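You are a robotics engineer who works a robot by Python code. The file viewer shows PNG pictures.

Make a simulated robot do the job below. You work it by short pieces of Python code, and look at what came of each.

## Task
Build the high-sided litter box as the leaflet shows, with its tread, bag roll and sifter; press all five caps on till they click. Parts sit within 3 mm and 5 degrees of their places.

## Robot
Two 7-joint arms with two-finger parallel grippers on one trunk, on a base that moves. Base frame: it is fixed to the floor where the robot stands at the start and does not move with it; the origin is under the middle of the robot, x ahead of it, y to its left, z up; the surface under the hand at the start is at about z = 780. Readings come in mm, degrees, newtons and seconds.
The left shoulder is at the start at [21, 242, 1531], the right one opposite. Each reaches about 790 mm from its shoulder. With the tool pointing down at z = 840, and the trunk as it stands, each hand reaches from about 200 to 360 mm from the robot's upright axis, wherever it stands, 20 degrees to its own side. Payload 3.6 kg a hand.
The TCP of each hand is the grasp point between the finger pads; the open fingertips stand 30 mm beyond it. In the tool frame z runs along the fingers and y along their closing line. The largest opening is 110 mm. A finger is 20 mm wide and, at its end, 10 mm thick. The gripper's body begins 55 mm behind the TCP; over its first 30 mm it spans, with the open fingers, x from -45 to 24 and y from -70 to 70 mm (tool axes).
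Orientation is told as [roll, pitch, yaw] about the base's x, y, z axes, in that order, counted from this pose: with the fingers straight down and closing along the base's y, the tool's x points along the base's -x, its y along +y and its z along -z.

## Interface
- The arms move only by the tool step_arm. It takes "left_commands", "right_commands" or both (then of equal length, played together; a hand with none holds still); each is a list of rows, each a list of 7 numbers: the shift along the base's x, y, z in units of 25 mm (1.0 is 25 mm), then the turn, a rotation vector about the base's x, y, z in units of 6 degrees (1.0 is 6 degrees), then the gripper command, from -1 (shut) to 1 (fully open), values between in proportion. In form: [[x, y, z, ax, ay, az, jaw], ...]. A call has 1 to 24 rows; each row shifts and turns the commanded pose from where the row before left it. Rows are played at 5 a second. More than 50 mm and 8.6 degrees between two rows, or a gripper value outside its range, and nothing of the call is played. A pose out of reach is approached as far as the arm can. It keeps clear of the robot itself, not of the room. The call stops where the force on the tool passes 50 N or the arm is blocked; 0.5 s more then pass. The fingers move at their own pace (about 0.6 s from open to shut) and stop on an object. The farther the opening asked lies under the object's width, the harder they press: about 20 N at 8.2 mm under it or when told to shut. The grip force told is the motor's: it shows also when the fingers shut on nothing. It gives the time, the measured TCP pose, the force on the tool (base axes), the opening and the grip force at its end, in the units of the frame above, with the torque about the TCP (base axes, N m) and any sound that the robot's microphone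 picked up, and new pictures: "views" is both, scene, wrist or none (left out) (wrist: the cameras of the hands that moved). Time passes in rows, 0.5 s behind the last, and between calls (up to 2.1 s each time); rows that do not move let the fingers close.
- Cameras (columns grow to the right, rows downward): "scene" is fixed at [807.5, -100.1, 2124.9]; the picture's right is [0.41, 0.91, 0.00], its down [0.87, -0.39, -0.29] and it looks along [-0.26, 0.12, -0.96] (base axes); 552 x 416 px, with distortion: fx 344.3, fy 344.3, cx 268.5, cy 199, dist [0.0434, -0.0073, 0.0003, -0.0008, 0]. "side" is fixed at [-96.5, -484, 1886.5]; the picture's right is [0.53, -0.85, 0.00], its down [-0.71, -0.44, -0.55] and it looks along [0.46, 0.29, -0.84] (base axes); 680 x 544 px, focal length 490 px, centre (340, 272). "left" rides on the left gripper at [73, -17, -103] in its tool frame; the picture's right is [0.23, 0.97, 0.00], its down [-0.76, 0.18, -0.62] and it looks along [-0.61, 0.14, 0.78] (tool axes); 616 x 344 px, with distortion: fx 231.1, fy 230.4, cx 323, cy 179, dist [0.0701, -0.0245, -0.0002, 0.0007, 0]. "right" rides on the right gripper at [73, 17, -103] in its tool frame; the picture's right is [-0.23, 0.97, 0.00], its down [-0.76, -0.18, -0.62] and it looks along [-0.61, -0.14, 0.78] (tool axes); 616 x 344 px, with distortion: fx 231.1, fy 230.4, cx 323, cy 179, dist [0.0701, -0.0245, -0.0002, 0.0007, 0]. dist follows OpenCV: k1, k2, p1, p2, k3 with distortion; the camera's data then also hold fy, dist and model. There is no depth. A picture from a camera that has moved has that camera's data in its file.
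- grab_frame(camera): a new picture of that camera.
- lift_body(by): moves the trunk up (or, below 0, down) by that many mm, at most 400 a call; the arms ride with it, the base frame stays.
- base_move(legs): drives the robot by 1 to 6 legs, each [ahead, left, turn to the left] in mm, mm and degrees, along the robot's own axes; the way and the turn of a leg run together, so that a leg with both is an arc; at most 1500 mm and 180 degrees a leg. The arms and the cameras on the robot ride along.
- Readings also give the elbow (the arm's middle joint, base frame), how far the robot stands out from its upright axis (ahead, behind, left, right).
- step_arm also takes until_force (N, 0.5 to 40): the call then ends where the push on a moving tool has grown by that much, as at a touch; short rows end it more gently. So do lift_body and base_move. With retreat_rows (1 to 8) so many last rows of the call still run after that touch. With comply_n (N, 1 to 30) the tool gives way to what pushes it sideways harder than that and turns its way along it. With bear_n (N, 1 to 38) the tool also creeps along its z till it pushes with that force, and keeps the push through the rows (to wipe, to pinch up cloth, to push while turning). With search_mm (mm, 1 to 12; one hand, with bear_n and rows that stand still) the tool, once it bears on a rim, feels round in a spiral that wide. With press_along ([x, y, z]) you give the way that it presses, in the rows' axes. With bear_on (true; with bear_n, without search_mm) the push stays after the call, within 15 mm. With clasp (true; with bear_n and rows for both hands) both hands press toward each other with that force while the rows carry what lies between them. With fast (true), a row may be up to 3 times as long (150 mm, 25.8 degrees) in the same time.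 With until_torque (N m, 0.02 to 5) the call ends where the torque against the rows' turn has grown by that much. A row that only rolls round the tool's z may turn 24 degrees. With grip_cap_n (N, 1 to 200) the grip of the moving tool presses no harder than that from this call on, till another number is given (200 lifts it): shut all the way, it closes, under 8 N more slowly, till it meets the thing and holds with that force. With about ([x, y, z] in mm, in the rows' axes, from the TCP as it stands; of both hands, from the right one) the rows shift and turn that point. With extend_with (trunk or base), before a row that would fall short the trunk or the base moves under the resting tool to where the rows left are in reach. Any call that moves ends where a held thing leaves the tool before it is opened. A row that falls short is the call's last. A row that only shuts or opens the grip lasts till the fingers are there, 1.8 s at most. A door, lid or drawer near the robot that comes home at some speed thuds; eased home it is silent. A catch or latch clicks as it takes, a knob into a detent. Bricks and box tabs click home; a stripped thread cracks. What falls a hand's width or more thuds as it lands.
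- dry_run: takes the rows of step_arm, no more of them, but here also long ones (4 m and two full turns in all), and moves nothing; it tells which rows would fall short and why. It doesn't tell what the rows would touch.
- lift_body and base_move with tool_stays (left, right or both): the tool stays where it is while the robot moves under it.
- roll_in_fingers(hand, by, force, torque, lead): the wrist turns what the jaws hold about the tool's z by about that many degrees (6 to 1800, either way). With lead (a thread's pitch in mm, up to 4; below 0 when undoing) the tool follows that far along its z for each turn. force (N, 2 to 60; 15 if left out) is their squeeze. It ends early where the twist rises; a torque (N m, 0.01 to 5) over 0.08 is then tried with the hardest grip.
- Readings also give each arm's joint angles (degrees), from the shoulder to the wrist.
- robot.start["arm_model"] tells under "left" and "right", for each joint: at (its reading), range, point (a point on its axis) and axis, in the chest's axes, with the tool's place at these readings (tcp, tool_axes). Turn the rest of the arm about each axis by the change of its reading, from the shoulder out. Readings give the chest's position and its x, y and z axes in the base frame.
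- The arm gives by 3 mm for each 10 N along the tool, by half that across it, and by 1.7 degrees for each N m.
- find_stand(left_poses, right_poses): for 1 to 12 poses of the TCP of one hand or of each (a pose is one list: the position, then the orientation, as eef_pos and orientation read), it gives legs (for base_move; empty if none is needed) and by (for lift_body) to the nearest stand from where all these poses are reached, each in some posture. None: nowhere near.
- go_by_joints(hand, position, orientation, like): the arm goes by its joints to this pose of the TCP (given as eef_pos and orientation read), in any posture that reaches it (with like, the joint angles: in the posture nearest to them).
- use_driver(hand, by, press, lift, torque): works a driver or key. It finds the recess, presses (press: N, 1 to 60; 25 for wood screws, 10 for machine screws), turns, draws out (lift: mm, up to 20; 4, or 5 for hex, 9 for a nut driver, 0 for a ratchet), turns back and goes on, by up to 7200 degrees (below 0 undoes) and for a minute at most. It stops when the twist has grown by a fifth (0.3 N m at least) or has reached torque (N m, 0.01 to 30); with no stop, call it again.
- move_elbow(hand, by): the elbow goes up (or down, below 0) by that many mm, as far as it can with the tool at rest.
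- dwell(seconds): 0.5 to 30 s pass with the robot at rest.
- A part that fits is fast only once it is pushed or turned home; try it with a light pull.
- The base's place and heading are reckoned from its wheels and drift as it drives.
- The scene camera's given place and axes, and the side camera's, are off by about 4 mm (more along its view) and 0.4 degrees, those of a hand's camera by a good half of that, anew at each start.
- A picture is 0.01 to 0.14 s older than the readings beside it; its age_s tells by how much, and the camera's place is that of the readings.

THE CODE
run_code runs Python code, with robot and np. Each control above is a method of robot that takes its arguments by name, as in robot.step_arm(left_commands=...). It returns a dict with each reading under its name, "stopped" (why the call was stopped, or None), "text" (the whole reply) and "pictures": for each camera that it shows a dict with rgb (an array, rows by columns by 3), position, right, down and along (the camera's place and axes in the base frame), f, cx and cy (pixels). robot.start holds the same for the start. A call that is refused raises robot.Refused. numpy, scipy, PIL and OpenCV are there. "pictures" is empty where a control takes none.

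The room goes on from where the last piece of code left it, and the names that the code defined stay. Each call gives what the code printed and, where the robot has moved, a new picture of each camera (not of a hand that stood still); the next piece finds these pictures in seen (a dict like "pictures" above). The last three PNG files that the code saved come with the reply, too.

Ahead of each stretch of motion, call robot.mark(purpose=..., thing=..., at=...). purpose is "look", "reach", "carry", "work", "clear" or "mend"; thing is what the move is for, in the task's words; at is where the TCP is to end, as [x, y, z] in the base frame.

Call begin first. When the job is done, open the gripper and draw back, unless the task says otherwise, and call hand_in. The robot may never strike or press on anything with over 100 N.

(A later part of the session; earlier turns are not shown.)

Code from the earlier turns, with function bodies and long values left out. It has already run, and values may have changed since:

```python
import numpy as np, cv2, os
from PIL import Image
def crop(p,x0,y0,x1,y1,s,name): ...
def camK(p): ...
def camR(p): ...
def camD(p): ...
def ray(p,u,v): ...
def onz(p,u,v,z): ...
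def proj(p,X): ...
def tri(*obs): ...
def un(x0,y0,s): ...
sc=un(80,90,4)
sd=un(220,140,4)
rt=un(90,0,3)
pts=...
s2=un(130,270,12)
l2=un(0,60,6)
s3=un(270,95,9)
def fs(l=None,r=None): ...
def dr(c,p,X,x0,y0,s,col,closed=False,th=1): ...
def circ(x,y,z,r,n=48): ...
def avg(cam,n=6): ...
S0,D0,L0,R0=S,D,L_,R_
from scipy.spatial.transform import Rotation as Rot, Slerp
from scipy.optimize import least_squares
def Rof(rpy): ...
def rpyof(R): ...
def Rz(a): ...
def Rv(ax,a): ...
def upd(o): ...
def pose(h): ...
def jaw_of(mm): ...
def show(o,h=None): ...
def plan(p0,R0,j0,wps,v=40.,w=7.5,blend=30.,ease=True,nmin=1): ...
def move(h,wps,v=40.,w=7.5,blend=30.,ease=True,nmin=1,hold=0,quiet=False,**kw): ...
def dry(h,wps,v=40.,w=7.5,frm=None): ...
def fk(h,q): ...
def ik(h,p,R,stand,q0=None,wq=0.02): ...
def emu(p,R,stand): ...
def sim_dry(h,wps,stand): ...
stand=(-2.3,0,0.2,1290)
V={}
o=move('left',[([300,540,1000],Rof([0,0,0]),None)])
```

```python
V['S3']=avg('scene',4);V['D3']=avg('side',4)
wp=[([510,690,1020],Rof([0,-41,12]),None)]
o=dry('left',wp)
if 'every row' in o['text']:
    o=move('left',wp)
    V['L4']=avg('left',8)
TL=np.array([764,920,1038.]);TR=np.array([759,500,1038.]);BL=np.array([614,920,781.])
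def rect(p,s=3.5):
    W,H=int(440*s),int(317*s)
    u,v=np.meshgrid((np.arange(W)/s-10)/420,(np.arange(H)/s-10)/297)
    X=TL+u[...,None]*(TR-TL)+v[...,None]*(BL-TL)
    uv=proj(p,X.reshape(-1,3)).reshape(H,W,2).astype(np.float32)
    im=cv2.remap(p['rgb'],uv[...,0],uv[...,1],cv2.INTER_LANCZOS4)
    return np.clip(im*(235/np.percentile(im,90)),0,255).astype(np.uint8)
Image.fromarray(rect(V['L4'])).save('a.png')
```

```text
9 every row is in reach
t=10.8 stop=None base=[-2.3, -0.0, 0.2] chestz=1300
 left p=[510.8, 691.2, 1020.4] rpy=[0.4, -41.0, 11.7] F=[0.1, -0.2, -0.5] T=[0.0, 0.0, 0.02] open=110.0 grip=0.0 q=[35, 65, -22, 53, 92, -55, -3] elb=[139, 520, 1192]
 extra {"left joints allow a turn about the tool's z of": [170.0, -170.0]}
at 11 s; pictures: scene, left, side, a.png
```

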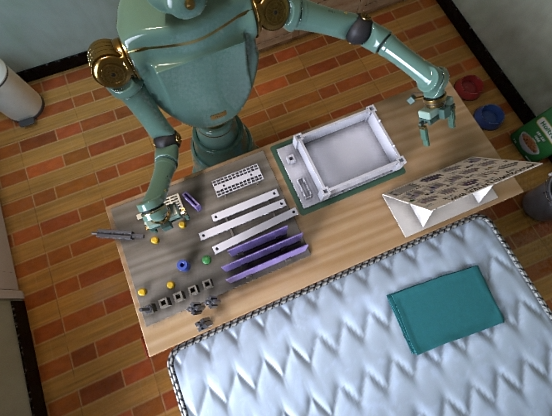

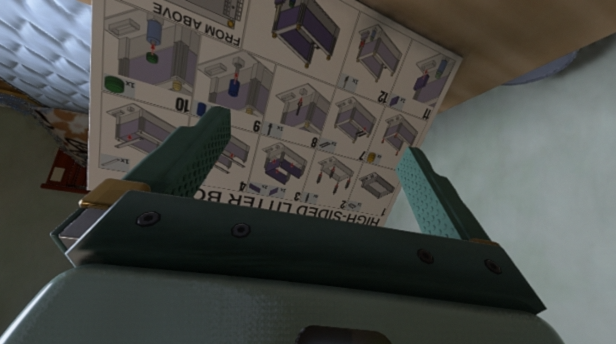

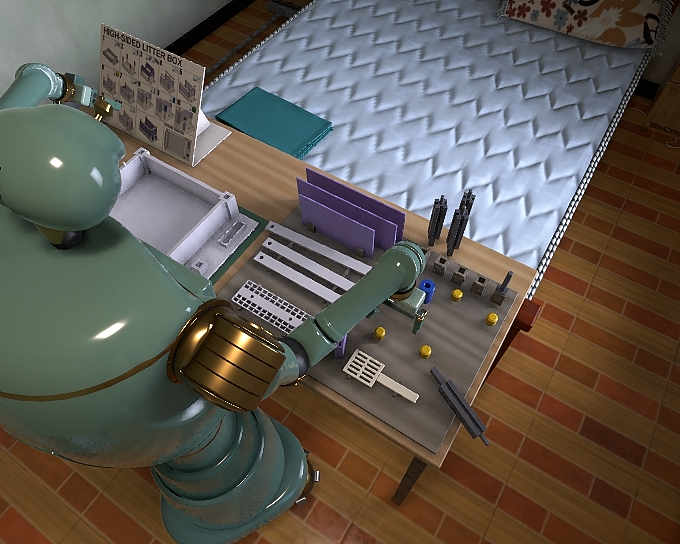

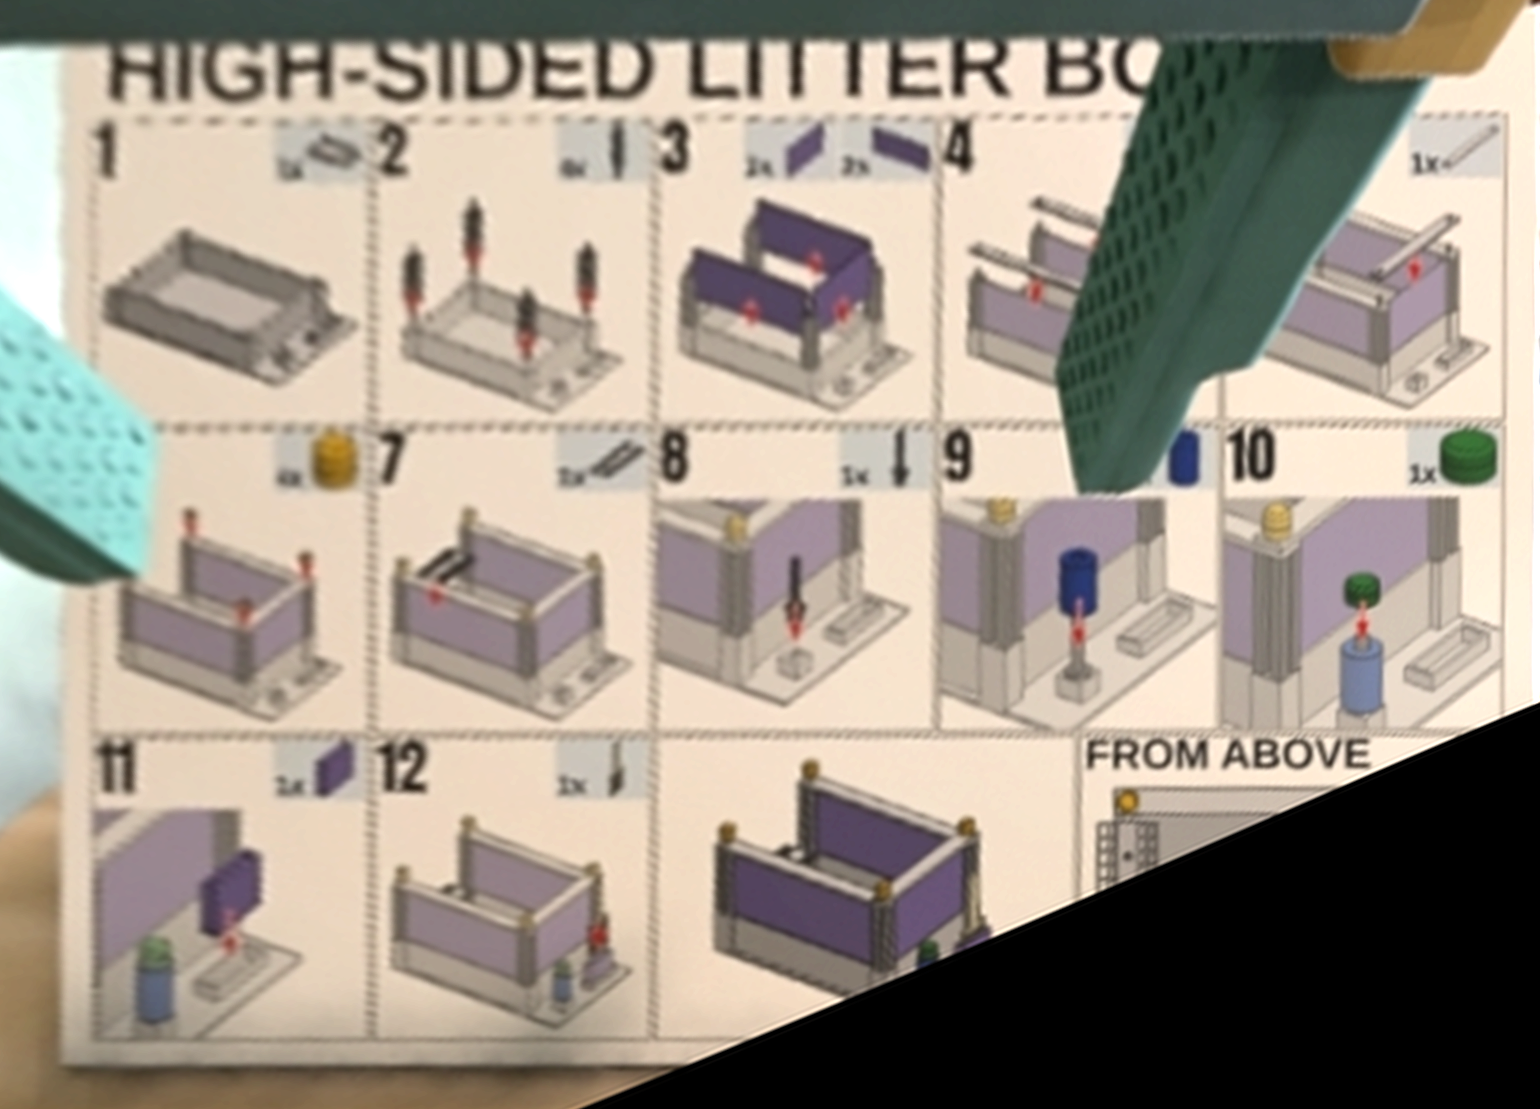

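```python
a=rect(V['L4'],6)[1240:1850,600:1900]
b=rect(L0,4)[800:1260,700:1760]
c=np.zeros((610+460,1300,3),np.uint8);c[:610]=a;c[610:,:1060]=b
Image.fromarray(c).save('a.png')
def mont(items,name,cols=3,half=24,s=10,gam=1.0,marks=None):
    """items: (picture,u,v); crops with pixel ticks"""
    tiles=[]
    for n,(p,u,v) in enumerate(items):
        x0,y0=int(round(u))-half,int(round(v))-half
        M=np.array([[s,0,-x0*s+(s-1)/2],[0,s,-y0*s+(s-1)/2]],float)
        t=cv2.warpAffine(p['rgb'],M,(2*half*s,2*half*s),flags=cv2.INTER_CUBIC).astype(float)
        lo,hi=np.percentile(t,[0.5,99.5]);t=(np.clip((t-lo)/(hi-lo+1e-6),0,1)**gam*255).astype(np.uint8).copy()
        if marks and marks[n] is not None:
            for X in marks[n]: dr(t,p,X,x0,y0,s,(255,0,0))
        cv2.putText(t,str(n),(4,16),0,.55,(0,255,0),2)
        tiles.append((t,x0,y0))
    W=2*half*s;rows=int(np.ceil(len(tiles)/cols));im=np.zeros((rows*W,min(cols,len(tiles))*W,3),np.uint8)
    for i,(t,_,_) in enumerate(tiles): im[i//cols*W:(i//cols+1)*W,i%cols*W:(i%cols+1)*W]=t
    Image.fromarray(im).save(name)
    def back(X,Y):
        i=int(Y//W)*cols+int(X//W);_,x0,y0=tiles[i]
        return (items[i][0],x0+(X%W+.5)/s-.5,y0+(Y%W+.5)/s-.5)
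    return back
it=[(V['L2'],322,48),(V['L3'],393,77),(V['L2'],265,80),(V['L1'],*proj(V['L1'],[525,603,855])[0]),(V['L1'],*proj(V['L1'],[324,215,810])[0]),(V['L2'],595,125)]
bk=mont(it,'b.png',half=28,s=8)
```

```text
at 11 s; pictures: a.png, b.png
```

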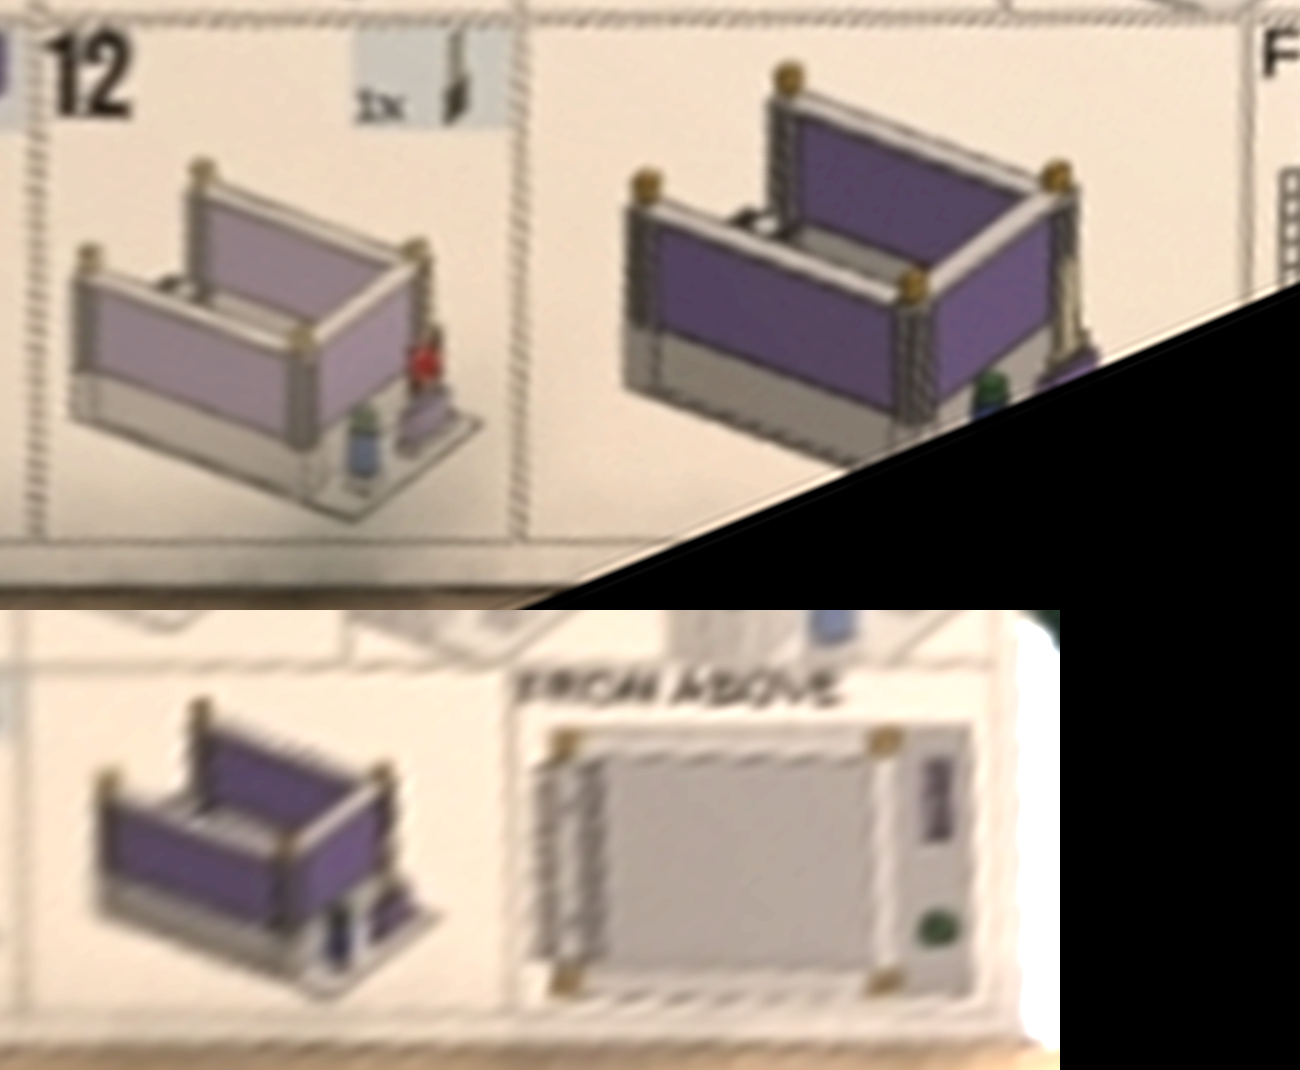

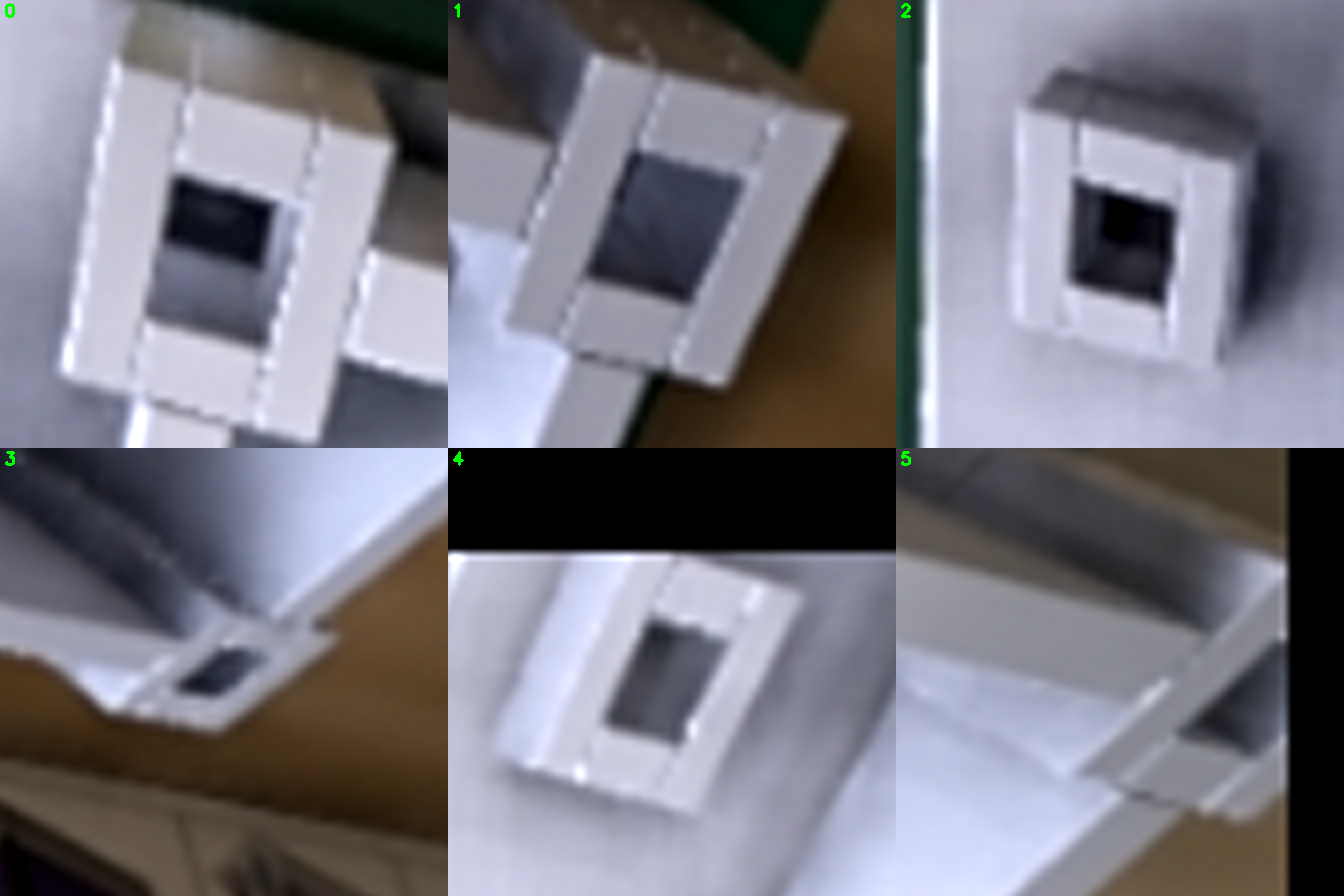

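```python
V.update(L0=L0,R0=R0,S0=S0,D0=D0)
for k,p in V.items():
    p['cam']={'L':'left','R':'right','S':'scene','D':'side'}[k[0]]; p['stand']=0; p['name']=k
OBS=[]  # (name, picture, u, v, sigma)
def add(n,t,sig=0.4): OBS.append((n,t[0],t[1],t[2],sig))
def quad(pref,pts,sig=0.4):
    for i,xy in enumerate(pts):
        if xy is not None: add('%s%d'%(pref,i),bk(*xy),sig)
# corner order: (-x,-y),(-x,+y),(+x,+y),(+x,-y)
quad('NRo',[(118,60),(393,143),(316,445),(60,376)]);quad('NRi',[(172,173),(305,207),(271,349),(145,318)])
quad('NLo',[(594,54),(849,121),(725,388),(507,326)]);quad('NLi',[(632,149),(748,178),(692,303),(584,277)])
quad('SPo',[(1020,108),(1238,165),(1218,368),(1010,320)]);quad('SPi',[(1074,178),(1178,205),(1165,305),(1066,281)])
quad('FLo',[None,(340,636),(222,733),(108,711)],.6);quad('FLi',[(225,647),(270,655),(220,696),(175,690)],.6)
quad('SPo',[None,(803,595),(693,813),(535,765)]);quad('SPi',[(651,618),(731,638),(681,745),(604,723)])
quad('NLo',[None,None,(1240,820),(1078,771)],.6);quad('NLi',[None,None,(1252,757),(1176,739)],.6)
def blob(p,u,v,r,dark=True,it=3):
    g=p['rgb'].astype(float).mean(2) if dark is not None else None
    s=6
    for _ in range(it):
        R=int(r*1.7+2);M=np.array([[s,0,-(u-R)*s],[0,s,-(v-R)*s]],float)
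        t=cv2.warpAffine(g,M,(2*R*s+1,2*R*s+1),flags=cv2.INTER_CUBIC,borderMode=cv2.BORDER_REPLICATE)
        if not dark:t=-t
        yy,xx=np.mgrid[:t.shape[0],:t.shape[1]];d=np.hypot(xx-R*s,yy-R*s)/s
        lo=np.percentile(t[d<r*1.2],15);hi=np.percentile(t[d<r*1.8+1],75)
        m=(t<lo+.6*(hi-lo)).astype(np.uint8);n,lab,st,ce=cv2.connectedComponentsWithStats(m)
        if n<2: return None
        k=1+np.argmin([np.hypot(*(ce[j]-R*s))+(1e3 if st[j,4]<.15*np.pi*(r*s)**2 else 0) for j in range(1,n)])
        h=cv2.convexHull(np.argwhere(lab==k)[:,::-1].astype(np.int32));mm=cv2.moments(h)
        if mm['m00']==0: return None
        u+=mm['m10']/mm['m00']/s-R;v+=mm['m01']/mm['m00']/s-R
    return u,v
G={'rS_R':[425,-157,803],'rM_R':[474,-227,803],'rF_R':[542,-198,803],'rM_L':[480,103,803],'rF_L':[531,131,803],'rS_L':[432,93,803],'trL':[297,69,803],'trR':[295,-56,803]}
print(onz(V['L2'],243/2.5,92/2.5,803),onz(S0,*sc(576,382),803))
G['trL']=onz(V['L2'],243/2.5,92/2.5,803);G['trR']=onz(S0,*sc(576,382),803)
it=[];nm=[]
for n,X in G.items():
    for k in ['L0','L2','L3','R0','R1','S3','D3']:
        p=V[k];u,v=proj(p,X)[0];H,W=p['rgb'].shape[:2]
        if (np.array(X)-p['position'])@p['along']<50: continue
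        if 4<u<W-4 and 4<v<(200 if k[0] in 'LR' else H): it.append((p,u,v));nm.append((n,k))
print(list(enumerate(nm)))
bk=mont(it,'a.png',cols=8,half=14,s=6)
it2=[(V['L2'],566,176),(V['L3'],369,138),(V['L3'],338,209),(V['L2'],260,163),(V['L1'],*proj(V['L1'],[465,212,805])[0]),(V['L0'],398,107)]
bk2=mont(it2,'b.png',half=36,s=6)
```

```text
[325.31  37.97 803.  ] [313.92 -77.17 803.  ]
[(0, ('rS_R', 'L0')), (1, ('rS_R', 'L3')), (2, ('rS_R', 'R0')), (3, ('rS_R', 'R1')), (4, ('rS_R', 'S3')), (5, ('rS_R', 'D3')), (6, ('rM_R', 'L0')), (7, ('rM_R', 'L3')), (8, ('rM_R', 'R0')), (9, ('rM_R', 'R1')), (10, ('rM_R', 'S3')), (11, ('rM_R', 'D3')), (12, ('rF_R', 'L0')), (13, ('rF_R', 'R0')), (14, ('rF_R', 'R1')), (15, ('rF_R', 'S3')), (16, ('rF_R', 'D3')), (17, ('rM_L', 'L0')), (18, ('rM_L', 'L2')), (19, ('rM_L', 'R0')), (20, ('rM_L', 'S3')), (21, ('rM_L', 'D3')), (22, ('rF_L', 'L0')), (23, ('rF_L', 'L2')), (24, ('rF_L', 'L3')), (25, ('rF_L', 'R0')), (26, ('rF_L', 'S3')), (27, ('rF_L', 'D3')), (28, ('rS_L', 'L0')), (29, ('rS_L', 'L2')), (30, ('rS_L', 'S3')), (31, ('rS_L', 'D3')), (32, ('trL', 'L2')), (33, ('trL', 'S3')), (34, ('trL', 'D3')), (35, ('trR', 'S3')), (36, ('trR', 'D3'))]
at 11 s; pictures: a.png, b.png
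```

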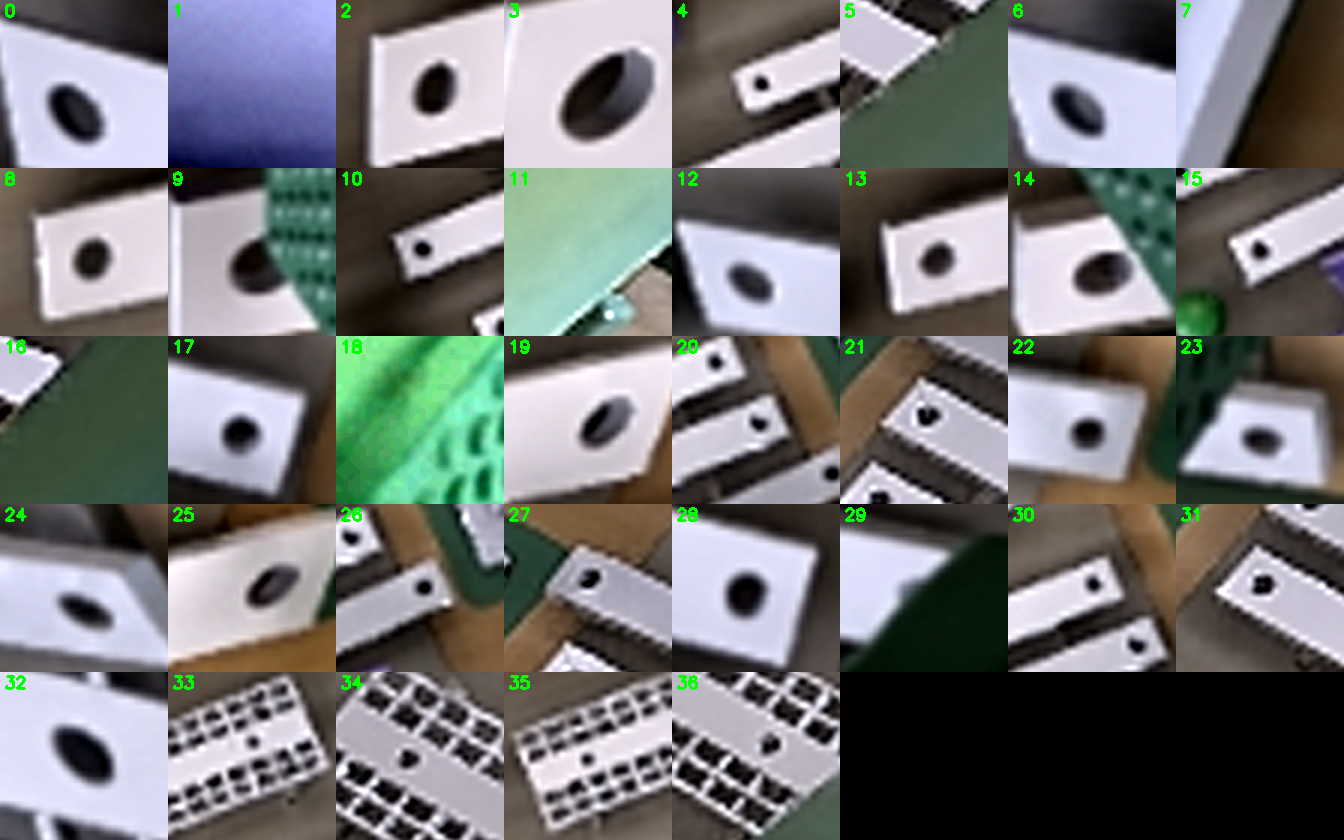

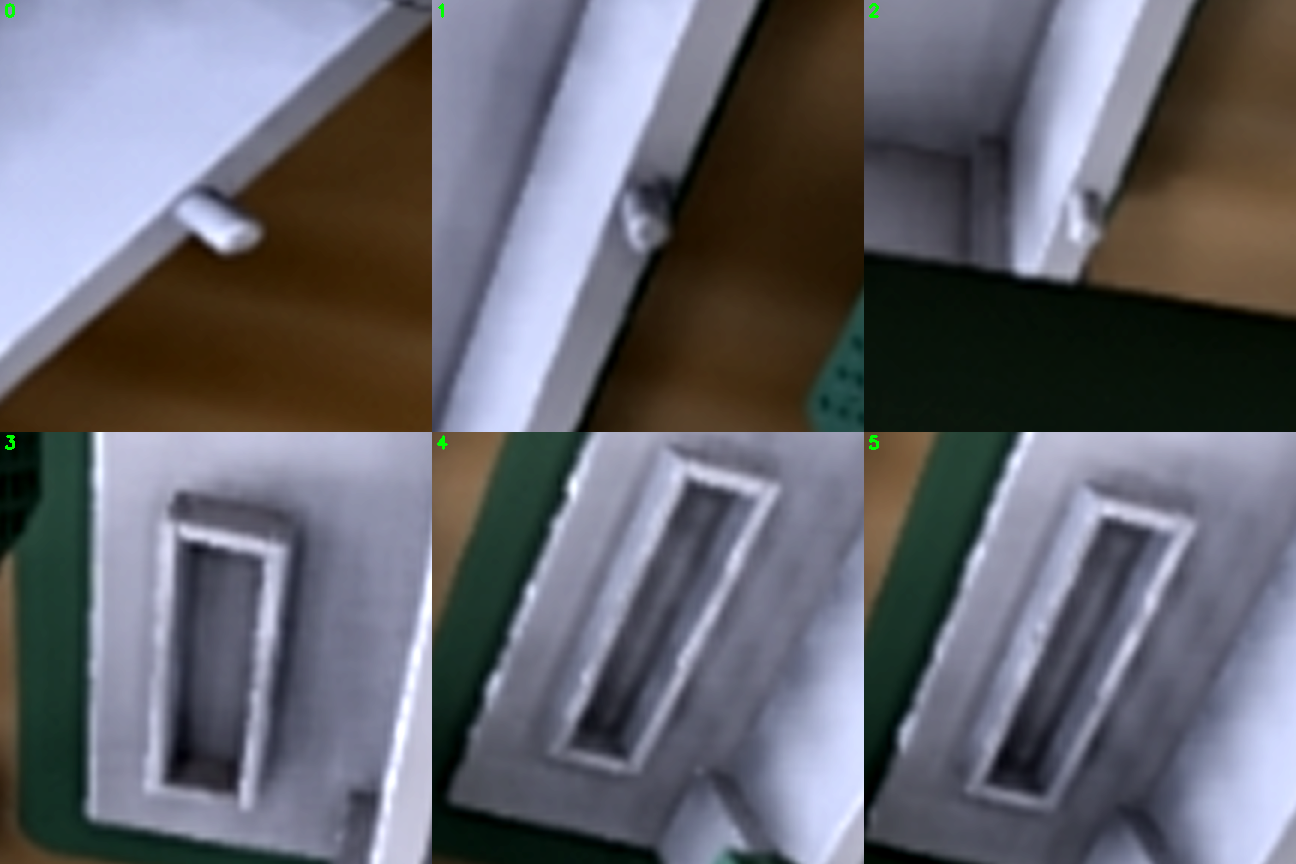

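```python
pk={0:(76,113),2:(435,89),3:(607,95),4:(762,83),6:(1078,109),8:(92,260),10:(423,248),12:(750,283),13:(937,259),14:(1103,273),15:(1260,249),17:(241,435),19:(607,421),20:(760,424),21:(928,415),22:(1088,433),23:(1262,441),24:(85,611),25:(272,585),26:(425,586),27:(591,578),28:(745,596),30:(1094,583),31:(1263,584),32:(83,755),33:(253,741),34:(409,758),35:(587,760),36:(770,744)}
for i,xy in pk.items(): add(nm[i][0],bk(*xy),.35)
for n,xy in (('rS_R',(478,643)),('rM_R',(613,637)),('rF_R',(627,538))): add(n,(D0,*sd(*xy)),.4)
add('pegN',bk2(238,236),.6);add('pegN',bk2(648,232),.6);add('pegF',bk2(1084,230),.6)
for q in ([(163,517),(292,541),(251,810),(144,792)],[(682,458),(781,484),(638,772),(551,752)],[(1098,498),(1196,522),(1056,808),(967,790)]):
    for i,xy in enumerate(q): add('HSo%d'%i,bk2(*xy),.6)
for i,xy in enumerate([(178,540),(267,557),(241,793),(164,784)]): add('HSi%d'%i,bk2(*xy),.6)
for n,uv in dict(NRc=(258,375),NLc=(912,121),FLc=(1182,586),FRc=(497,864),SPc=(188,572)).items(): add(n,(S0,*s3(*uv)),.4)
for k in ['post tenon end','post pin end','roll','spindle top','sock4','sock3']:
    v=pts[k];add(k,(S0,*sc(*v[0])),.6);add(k,(D0,*sd(*v[1])),.6);add(k,(R0,*rt(*v[2])),.6)
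add('sock3',(L0,*l2(205,518)),.6);add('roll',(L0,*l2(203,257)),.6)
add('sock2',(L0,*l2(423,555)),.6);add('sock2',(S0,*s2(752,243)),.5);add('sock2',(R0,*rt(745,518)),.6)
add('sock1',(L0,*l2(640,597)),.6);add('sock1',(S0,*s2(926,168)),.5);add('sock1',(R0,*rt(819,505)),.6)
SG=[(-1,-1),(-1,1),(1,1),(1,-1)]
TP=dict(x=398,y=437,th=-1,a=125,b=165,z=855,o=17,i=8,sx=-75,sy=-220,sz=810,so=15,si=7,hx=65,hy=-220,hz=805,hox=40,hoy=13,hix=36,hiy=9,pg=62,pz=868)
def traypts(T):
    M=Rz(T['th']);W=lambda x,y,z:M@[x,y,0]+[T['x'],T['y'],z];o={}
    for n,(sx,sy) in zip(['NR','NL','FL','FR'],SG):
        o[n+'c']=W(sx*T['a'],sy*T['b'],T['z'])
        for i,(a,b) in enumerate(SG):
            for k in 'oi': o['%s%s%d'%(n,k,i)]=W(sx*T['a']+a*T[k],sy*T['b']+b*T[k],T['z'])
    o['SPc']=W(T['sx'],T['sy'],T['sz']);o['HSc']=W(T['hx'],T['hy'],T['hz'])
    for i,(a,b) in enumerate(SG):
        for k in 'oi':
            o['SP%s%d'%(k,i)]=W(T['sx']+a*T['s'+k],T['sy']+b*T['s'+k],T['sz'])
            o['HS%s%d'%(k,i)]=W(T['hx']+a*T['h%sx'%k],T['hy']+b*T['h%sy'%k],T['hz'])
    o['pegN']=W(-T['pg'],T['b'],T['pz']);o['pegF']=W(T['pg'],T['b'],T['pz'])
    return o
CAL={c:np.zeros(6) for c in ['left','right','scene','side']}
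def cor(p,cal=None,st=None):
    """picture with the mounting error taken out"""
    d=(cal or CAL)[p['cam']];R=camR(p);q=dict(p)
    q['position']=np.array(p['position'])+R.T@d[:3];R2=Rot.from_rotvec(np.radians(d[3:])).as_matrix()@R
    q['right'],q['down'],q['along']=R2;return q
def fproj(pos,R,p,X):
    c=R@(X-pos);x,y=c[0]/c[2],c[1]/c[2];k1,k2,p1,p2,k3=camD(p);r2=x*x+y*y;f=1+k1*r2+k2*r2*r2
    return np.array([p['f']*(x*f+2*p1*x*y+p2*(r2+2*x*x))+p['cx'],p.get('fy',p['f'])*(y*f+p1*(r2+2*y*y)+2*p2*x*y)+p['cy']])
def BA():
    global TP,LM
    tn=set(traypts(TP));names=sorted({o[0] for o in OBS}-tn);pics={o[1]['name']:o[1] for o in OBS}
    X0=[tri(*[o[1:4] for o in OBS if o[0]==n])[0] for n in names];tk=list(TP);cams=list(CAL)
    pn=[k for k in pics if k[0] in 'LR']
    x0=np.r_[np.concatenate([CAL[c] for c in cams]),[TP[k] for k in tk],np.ravel(X0),np.zeros(6*len(pn))]
    def un_(x):
        cal={c:x[6*i:6*i+6] for i,c in enumerate(cams)};T=dict(zip(tk,x[24:24+len(tk)]));b=24+len(tk)
        L=dict(zip(names,x[b:b+3*len(names)].reshape(-1,3)));L.update(traypts(T));e=dict(zip(pn,x[b+3*len(names):].reshape(-1,6)));return cal,T,L,e
    R0s={k:camR(p) for k,p in pics.items()}
    def f(x):
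        cal,T,L,e=un_(x);C={}
        for k,p in pics.items():
            d=cal[p['cam']]+e.get(k,0);C[k]=(p['position']+R0s[k].T@d[:3],Rot.from_rotvec(np.radians(d[3:])).as_matrix()@R0s[k])
        r=[(fproj(*C[p['name']],p,L[n])-[u,v])/s for n,p,u,v,s in OBS]
        pr=[cal[c]/(np.array([2,2,2,.25,.25,.25]) if c in('left','right') else np.array([4,4,8,.4,.4,.4])) for c in cams]+[e[k]/np.array([.3,.3,.3,.05,.05,.05]) for k in pn]
        rz=[(L[n][2]-L['rM_L'][2])/.2 for n in L if n[0]=='r' and n[2]=='_']
        return np.r_[np.ravel(r),np.concatenate(pr),rz,(T['sy']-T['hy'])/2]
    s=least_squares(f,x0,loss='soft_l1');cal,TP,LM,e=un_(s.x);CAL.update(cal)
    r=s.fun[:2*len(OBS)].reshape(-1,2)
    print('rms',np.sqrt((r**2).mean()),[(o[0],o[1]['name'],np.round(q*o[4],1).tolist()) for o,q in zip(OBS,r) if np.abs(q).max()>2.2])
    print({c:np.round(v,2).tolist() for c,v in CAL.items()});print({k:round(float(v),2) for k,v in TP.items()})
    print({k:np.round(v,1).tolist() for k,v in LM.items() if k in names or k[-1]=='c' or k[:3]=='peg'})
BA()
```

```text
rms 0.5594699741261342 [('NLo3', 'L3', [-1.5, 0.3])]
{'left': [0.75, 0.0, -0.61, -0.02, -0.16, -0.44], 'right': [-0.44, 0.17, 0.45, 0.25, 0.13, -0.07], 'scene': [1.37, 0.25, 0.12, 0.16, -0.0, 0.34], 'side': [1.37, 1.06, 0.61, 0.07, 0.05, -0.27]}
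{'x': 397.69, 'y': 437.29, 'th': -1.01, 'a': 124.7, 'b': 164.09, 'z': 861.98, 'o': 15.67, 'i': 7.34, 'sx': -69.26, 'sy': -220.31, 'sz': 810.93, 'so': 15.26, 'si': 7.34, 'hx': 65.52, 'hy': -220.0, 'hz': 802.77, 'hox': 44.54, 'hoy': 14.71, 'hix': 39.86, 'hiy': 10.63, 'pg': 59.72, 'pz': 872.39}
{'post pin end': [294.1, -612.2, 805.5], 'post tenon end': [387.0, -438.1, 799.8], 'rF_L': [533.7, 132.2, 803.9], 'rF_R': [546.9, -197.7, 804.0], 'rM_L': [482.7, 103.3, 803.9], 'rM_R': [477.1, -226.7, 803.9], 'rS_L': [432.6, 93.9, 803.9], 'rS_R': [428.3, -155.9, 803.9], 'roll': [558.8, -332.1, 846.3], 'sock1': [656.8, -274.1, 832.8], 'sock2': [655.5, -329.9, 832.1], 'sock3': [655.4, -385.3, 831.5], 'sock4': [653.7, -440.2, 831.7], 'spindle top': [654.1, -494.3, 910.7], 'trL': [321.7, 41.1, 804.9], 'trR': [319.9, -78.9, 803.9], 'NRc': [270.1, 275.4, 862.0], 'NLc': [275.9, 603.6, 862.0], 'FLc': [525.3, 599.2, 862.0], 'FRc': [519.5, 271.0, 862.0], 'SPc': [324.6, 218.2, 810.9], 'HSc': [459.3, 216.2, 802.8], 'pegN': [340.9, 602.4, 872.4], 'pegF': [460.3, 600.3, 872.4]}
at 11 s; pictures: none, as the robot has not moved
```

```python
_tp=traypts
def traypts(T):
    T=dict(T);T['a']=125;T['b']=165;T['pg']=60;return _tp(T)
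BA()
it=[(V['R1'],150,85),(V['R0'],228,42),(V['R0'],128,16),(V['L0'],25,230),(V['D3'],465,205),(V['D3'],440,208)]
bk=mont(it[:1],'a.png',half=50,s=10,gam=.8)
bk1=mont(it[1:]+[(V['S3'],204,316)],'b.png',half=24,s=9,gam=.7)
```

```text
rms 0.5609263148311155 [('NLo3', 'L3', [-1.5, 0.3]), ('NLo3', 'L2', [-1.4, 0.5])]
{'left': [1.49, -0.12, -0.43, -0.01, -0.07, -0.38], 'right': [-0.85, 0.37, 0.36, 0.26, 0.14, -0.08], 'scene': [1.15, 0.68, -0.46, 0.17, -0.01, 0.28], 'side': [1.48, 1.07, 0.03, 0.07, 0.04, -0.26]}
{'x': 398.38, 'y': 437.9, 'th': -0.98, 'a': 167.74, 'b': 152.2, 'z': 859.77, 'o': 15.8, 'i': 7.4, 'sx': -69.91, 'sy': -221.29, 'sz': 810.96, 'so': 15.24, 'si': 7.33, 'hx': 64.76, 'hy': -221.04, 'hz': 802.89, 'hox': 44.5, 'hoy': 14.68, 'hix': 39.84, 'hiy': 10.63, 'pg': 156.75, 'pz': 870.54}
{'post pin end': [294.1, -612.8, 805.7], 'post tenon end': [387.1, -438.6, 800.0], 'rF_L': [534.0, 131.9, 803.8], 'rF_R': [547.2, -198.1, 803.9], 'rM_L': [483.0, 103.1, 803.8], 'rM_R': [477.3, -227.1, 803.8], 'rS_L': [432.8, 93.7, 803.8], 'rS_R': [428.5, -156.2, 803.8], 'roll': [559.0, -332.6, 846.5], 'sock1': [657.1, -274.7, 833.0], 'sock2': [655.8, -330.5, 832.4], 'sock3': [655.6, -385.9, 831.9], 'sock4': [653.8, -440.8, 832.0], 'spindle top': [654.1, -494.9, 911.0], 'trL': [321.9, 40.7, 805.1], 'trR': [320.1, -79.2, 803.6], 'NRc': [270.6, 275.1, 859.8], 'NLc': [276.2, 605.0, 859.8], 'FLc': [526.2, 600.7, 859.8], 'FRc': [520.5, 270.8, 859.8], 'SPc': [324.7, 217.8, 811.0], 'HSc': [459.3, 215.8, 802.9], 'pegN': [341.2, 603.9, 870.5], 'pegF': [461.2, 601.8, 870.5]}
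at 11 s; pictures: a.png, b.png
```

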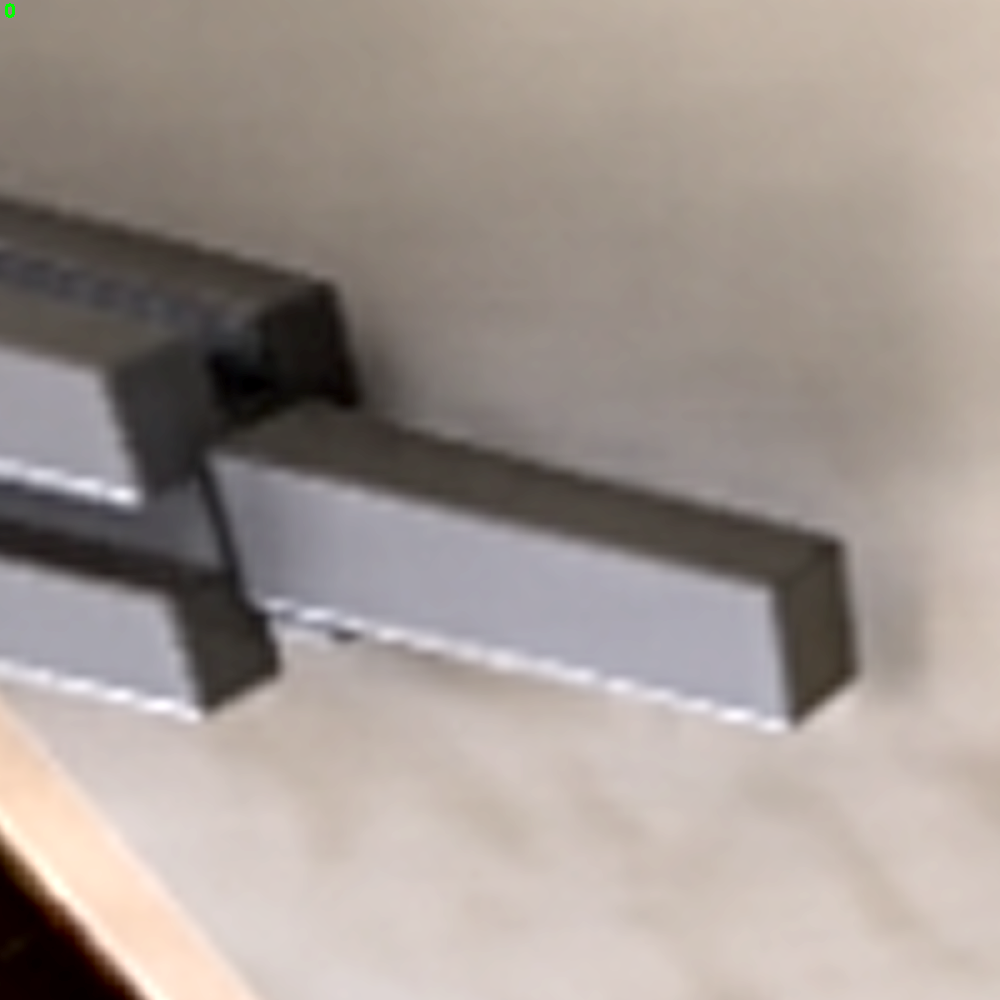

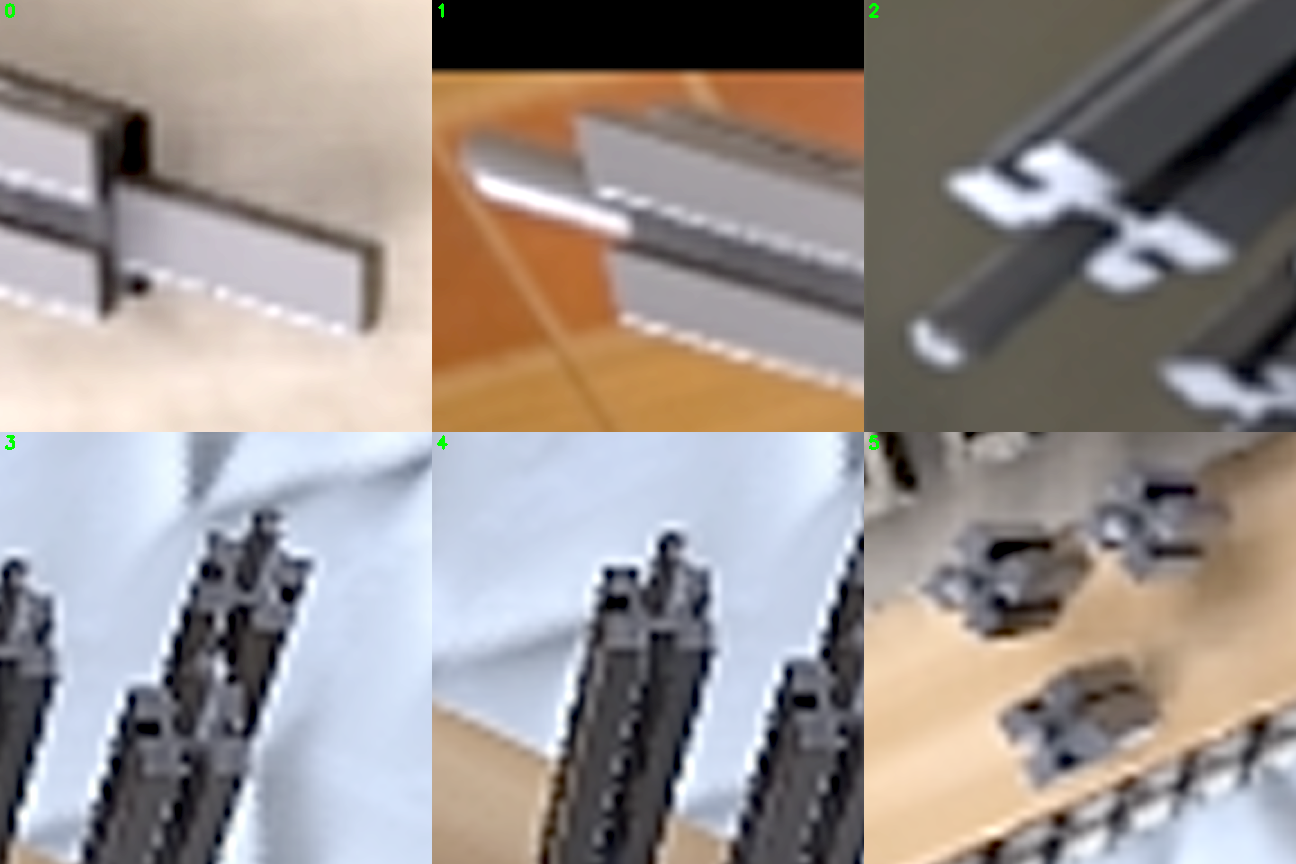

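```python
TP.update(a=125,b=165,pg=60)
def fit(model,par,obs,prior=None,pr=True):
    """model(par)->dict of points; obs: (name,(pic,u,v)); pictures are corrected here"""
    ks=list(par);C={id(t[0]):cor(t[0]) for n,t in obs};Rr={i:camR(c) for i,c in C.items()}
    def f(x):
        q=dict(zip(ks,x));M=model(q)
        r=[fproj(C[id(t[0])]['position'],Rr[id(t[0])],t[0],M[n])-t[1:] for n,t in obs]
        return np.r_[np.ravel(r)/.4,[(q[k]-m)/s for k,(m,s) in (prior or {}).items()]]
    s=least_squares(f,[par[k] for k in ks],loss='soft_l1');q=dict(zip(ks,s.x))
    try: sd_=np.sqrt(np.diag(np.linalg.inv(s.jac.T@s.jac)))
    except Exception: sd_=np.zeros(len(ks))
    if pr: print({k:'%.2f±%.2f'%(v,e) for (k,v),e in zip(q.items(),sd_)},'res px',np.round(np.linalg.norm(s.fun[:2*len(obs)].reshape(-1,2),axis=1)*.4,1).tolist())
    return q
def lying(q):
    a=np.array([np.cos(np.radians(q['th'])),np.sin(np.radians(q['th'])),0]);b=np.array([a[1],-a[0],0]);z=np.array([0,0,1.]);c=np.array([q['x'],q['y'],q['z']]);W,t,g=q['W'],q['t'],q['g']
    P=lambda l,s,h:c+l*a+s*b+h*z
    return dict(bn=P(0,-W,W),bg1=P(0,-g,W),bg2=P(0,g,W),bf=P(0,W,W),bnb=P(0,-W,-W),tn=P(q['Lt'],-t,t),tf=P(q['Lt'],t,t),tnb=P(q['Lt'],-t,-t),tfb=P(q['Lt'],t,-t),rn=P(0,-t,t),rf=P(0,t,t),en=P(-q['Lb'],-W,W),ef=P(-q['Lb'],W,W),pin=P(-q['Lb']-q['Lp'],0,0))
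ob=[(n,bk(*xy)) for n,xy in dict(bn=(103,372),bg1=(140,505),bg2=(170,595),bf=(202,718),bnb=(333,281),tn=(768,590),tf=(793,728),tnb=(843,540),tfb=(860,677),rn=(208,455),rf=(252,607)).items()]
ob+=[(n,bk1(*xy)) for n,xy in dict(bn=(92,135),bf=(103,320),bnb=(148,112),tn=(360,255),tf=(365,333),tnb=(383,243),en=(579,117),ef=(622,320),pin=(472,165)).items()]
ob+=[('pin',(D0,*sd(1072,1215))),('pin',(S0,*sc(48,573)))]
LP=fit(lying,dict(x=368,y=-475,z=798,th=62,W=15,t=7,g=4,Lt=40,Lb=130,Lp=28),ob)
print('A',tri((cor(V['S3']),*bk1(1113,525)[1:]),(cor(V['D3']),*bk1(670,543)[1:]),(cor(V['L0']),*bk1(935,345)[1:])))
print('B',tri((cor(V['S3']),*bk1(953,585)[1:]),(cor(V['D3']),*bk1(220,640)[1:])))
print('C',tri((cor(V['S3']),*bk1(1040,735)[1:]),(cor(V['D3']),*bk1(267,518)[1:]),(cor(V['L0']),*l2(200,1238))))
```

```text
{'x': '366.11±0.13', 'y': '-474.64±0.59', 'z': '805.24±0.76', 'th': '62.42±0.14', 'W': '14.45±0.17', 't': '6.46±0.15', 'g': '3.85±0.42', 'Lt': '43.60±0.27', 'Lb': '128.47±0.55', 'Lp': '27.41±0.77'} res px [0.3, 0.5, 0.6, 0.7, 0.5, 0.5, 0.0, 0.2, 0.2, 1.1, 1.2, 0.2, 0.4, 0.1, 0.5, 0.3, 0.1, 0.4, 0.4, 0.4, 0.1, 0.5]
A (array([ 710.9, -282.2,  995.1]), [[-5.2, -4.1], [3.1, 1.7], [22.3, 8.6]])
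B (array([ 724.1, -329.9,  988.7]), [[0.1, -0.1], [0.1, 0.0]])
C (array([ 780.9, -321.7,  979.2]), [[-0.2, -0.3], [0.4, -0.1], [1.1, 0.1]])
at 11 s; pictures: none, as the robot has not moved
```

```python
print('mat',tri((cor(S0),*sc(265,945)),(cor(D0),*sd(1190,607))),tri((cor(S0),*sc(118,487)),(cor(D0),*sd(864,1253))))
print('A',tri((cor(V['S3']),*bk1(1113,525)[1:]),(cor(V['D3']),*bk1(670,543)[1:])))
print('B',tri((cor(V['S3']),*bk1(953,585)[1:]),(cor(V['D3']),*bk1(220,640)[1:]),(cor(V['L0']),*bk1(935,345)[1:])))
def postwire(c,R,W=15,t=6.8,Lt=44,Lb=130,Lp=28,rp=4.5):
    """c: middle of the body's top; R: axes with z along the post, upward"""
    sq=lambda h,z:np.array([c+R@[a*h,b*h,z] for a,b in SG+SG[:1]])
    out=[sq(W,0),sq(W,-Lb),sq(t,-Lb-Lt)]
    out+=[np.array([c+R@[a*W,b*W,0],c+R@[a*W,b*W,-Lb]]) for a,b in SG]
    out+=[np.array([c+R@[rp*np.cos(a),rp*np.sin(a),Lp] for a in np.linspace(0,2*np.pi,17)])]
    return out
PW=[]
for xy,a in (((724,-271.5),20),((724,-330),20),((781,-321.5),-10)): PW+=postwire(np.array([*xy,954.]),Rz(a))
bk=mont([(cor(V['L0']),45,215),(cor(V['D3']),452,222),(cor(V['S3']),204,316),(cor(V['R0']),355,190)],'a.png',cols=2,half=45,s=7,gam=.7,marks=[PW]*4)
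```

```text
mat (array([ 700.3, -532.4,  789.6]), [[0.1, -0.1], [0.2, 0.0]]) (array([ 227.5, -531.6,  778.8]), [[1.0, -0.8], [2.2, 0.3]])
A (array([ 727. , -271.8,  979.7]), [[0.5, -0.5], [0.9, 0.0]])
B (array([ 724.8, -330.1,  982.4]), [[0.5, 0.2], [-0.2, 1.6], [-1.4, 2.2]])
at 11 s; pictures: a.png
```

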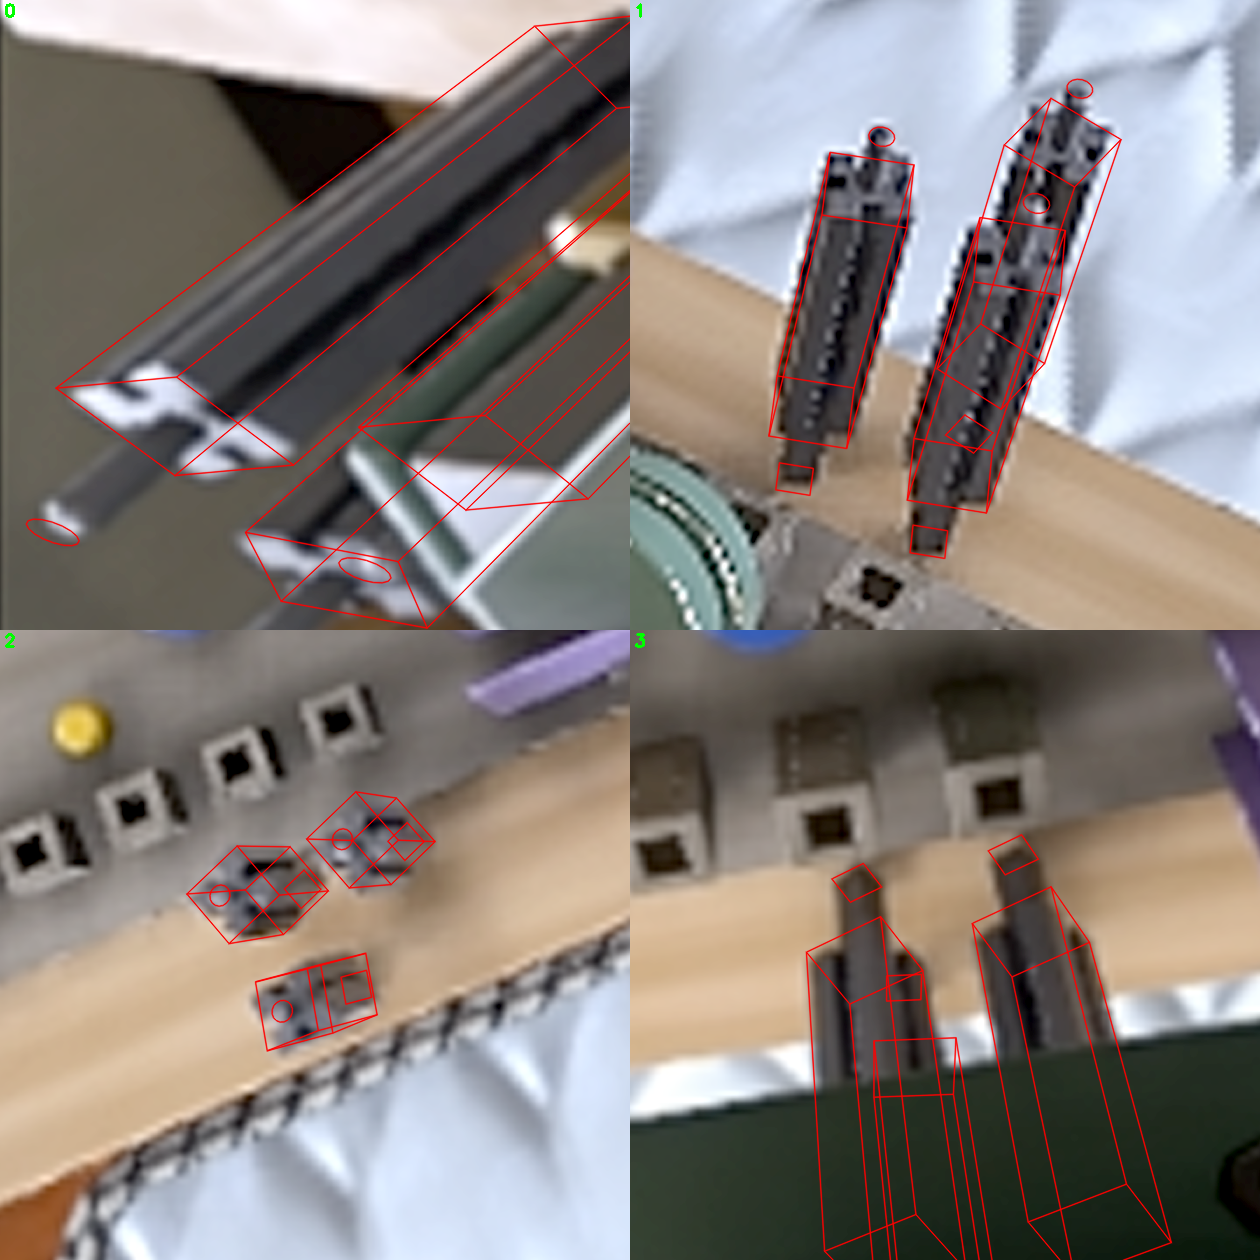

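```python
CAMN={'left':(np.array([73,-17,-103.]),),'right':(np.array([73,17,-103.]),)}
for h,k in (('left','L0'),('right','R0')):
    p=robot.start['pictures'][h];tp=np.array(robot.start[h+'_eef_pos']);tR=Rof(robot.start[h+'_orientation'])
    CAMN[h]=(tR.T@(p['position']-tp),camR(p)@tR);print(h,CAMN[h])
def toolof(p):
    c,Rc=CAMN[p['cam']];R=Rc.T@camR(p);R=R.T if False else R
    tR=camR(p).T@Rc;return np.array(p['position'])-tR@c,tR
def fwire(p,op):
    t,R=toolof(p);return [np.array([t+R@[a*10,s*op/2,z] for a,z in ((-1,-10),(-1,30),(1,30),(1,-10))]) for s in (-1,1)]
it=[(cor(V['L3']),222,125),(cor(V['L3']),410,165),(cor(V['R1']),235,163),(cor(V['R1']),425,122)]
bk=mont(it,'a.png',cols=2,half=28,s=10,gam=.7,marks=[fwire(V[k],110) for k in ('L3','L3','R1','R1')])
Dn=cor(V['D3']);c=cv2.resize((255*(Dn['rgb'][380:544,130:450]/255.)**.6).astype(np.uint8),None,fx=3,fy=3,interpolation=cv2.INTER_CUBIC)
dr(c,Dn,circ(0,0,750,110),130,380,3,(255,255,0));dr(c,Dn,circ(0,0,600,140),130,380,3,(255,0,0));Image.fromarray(c).save('b.png')
print(onz(Dn,440,466,780),onz(Dn,300,382,780),onz(cor(V['L3']),500,62,780),onz(cor(V['L2']),560,46,780))
```

```text
left (array([  71.53,  -17.08, -102.6 ]), array([[ 0.23,  0.97,  0.  ],
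       [-0.76,  0.18, -0.62],
       [-0.61,  0.14,  0.78]]))
right (array([  72.6 ,   18.18, -101.97]), array([[-0.23,  0.97,  0.  ],
       [-0.76, -0.18, -0.62],
       [-0.61, -0.14,  0.78]]))
[ 205.68 -546.91  780.  ] [ 203.8 -186.3  780. ] [248.41 753.64 780.  ] [219.3  555.16 780.  ]
at 11 s; pictures: a.png, b.png
```

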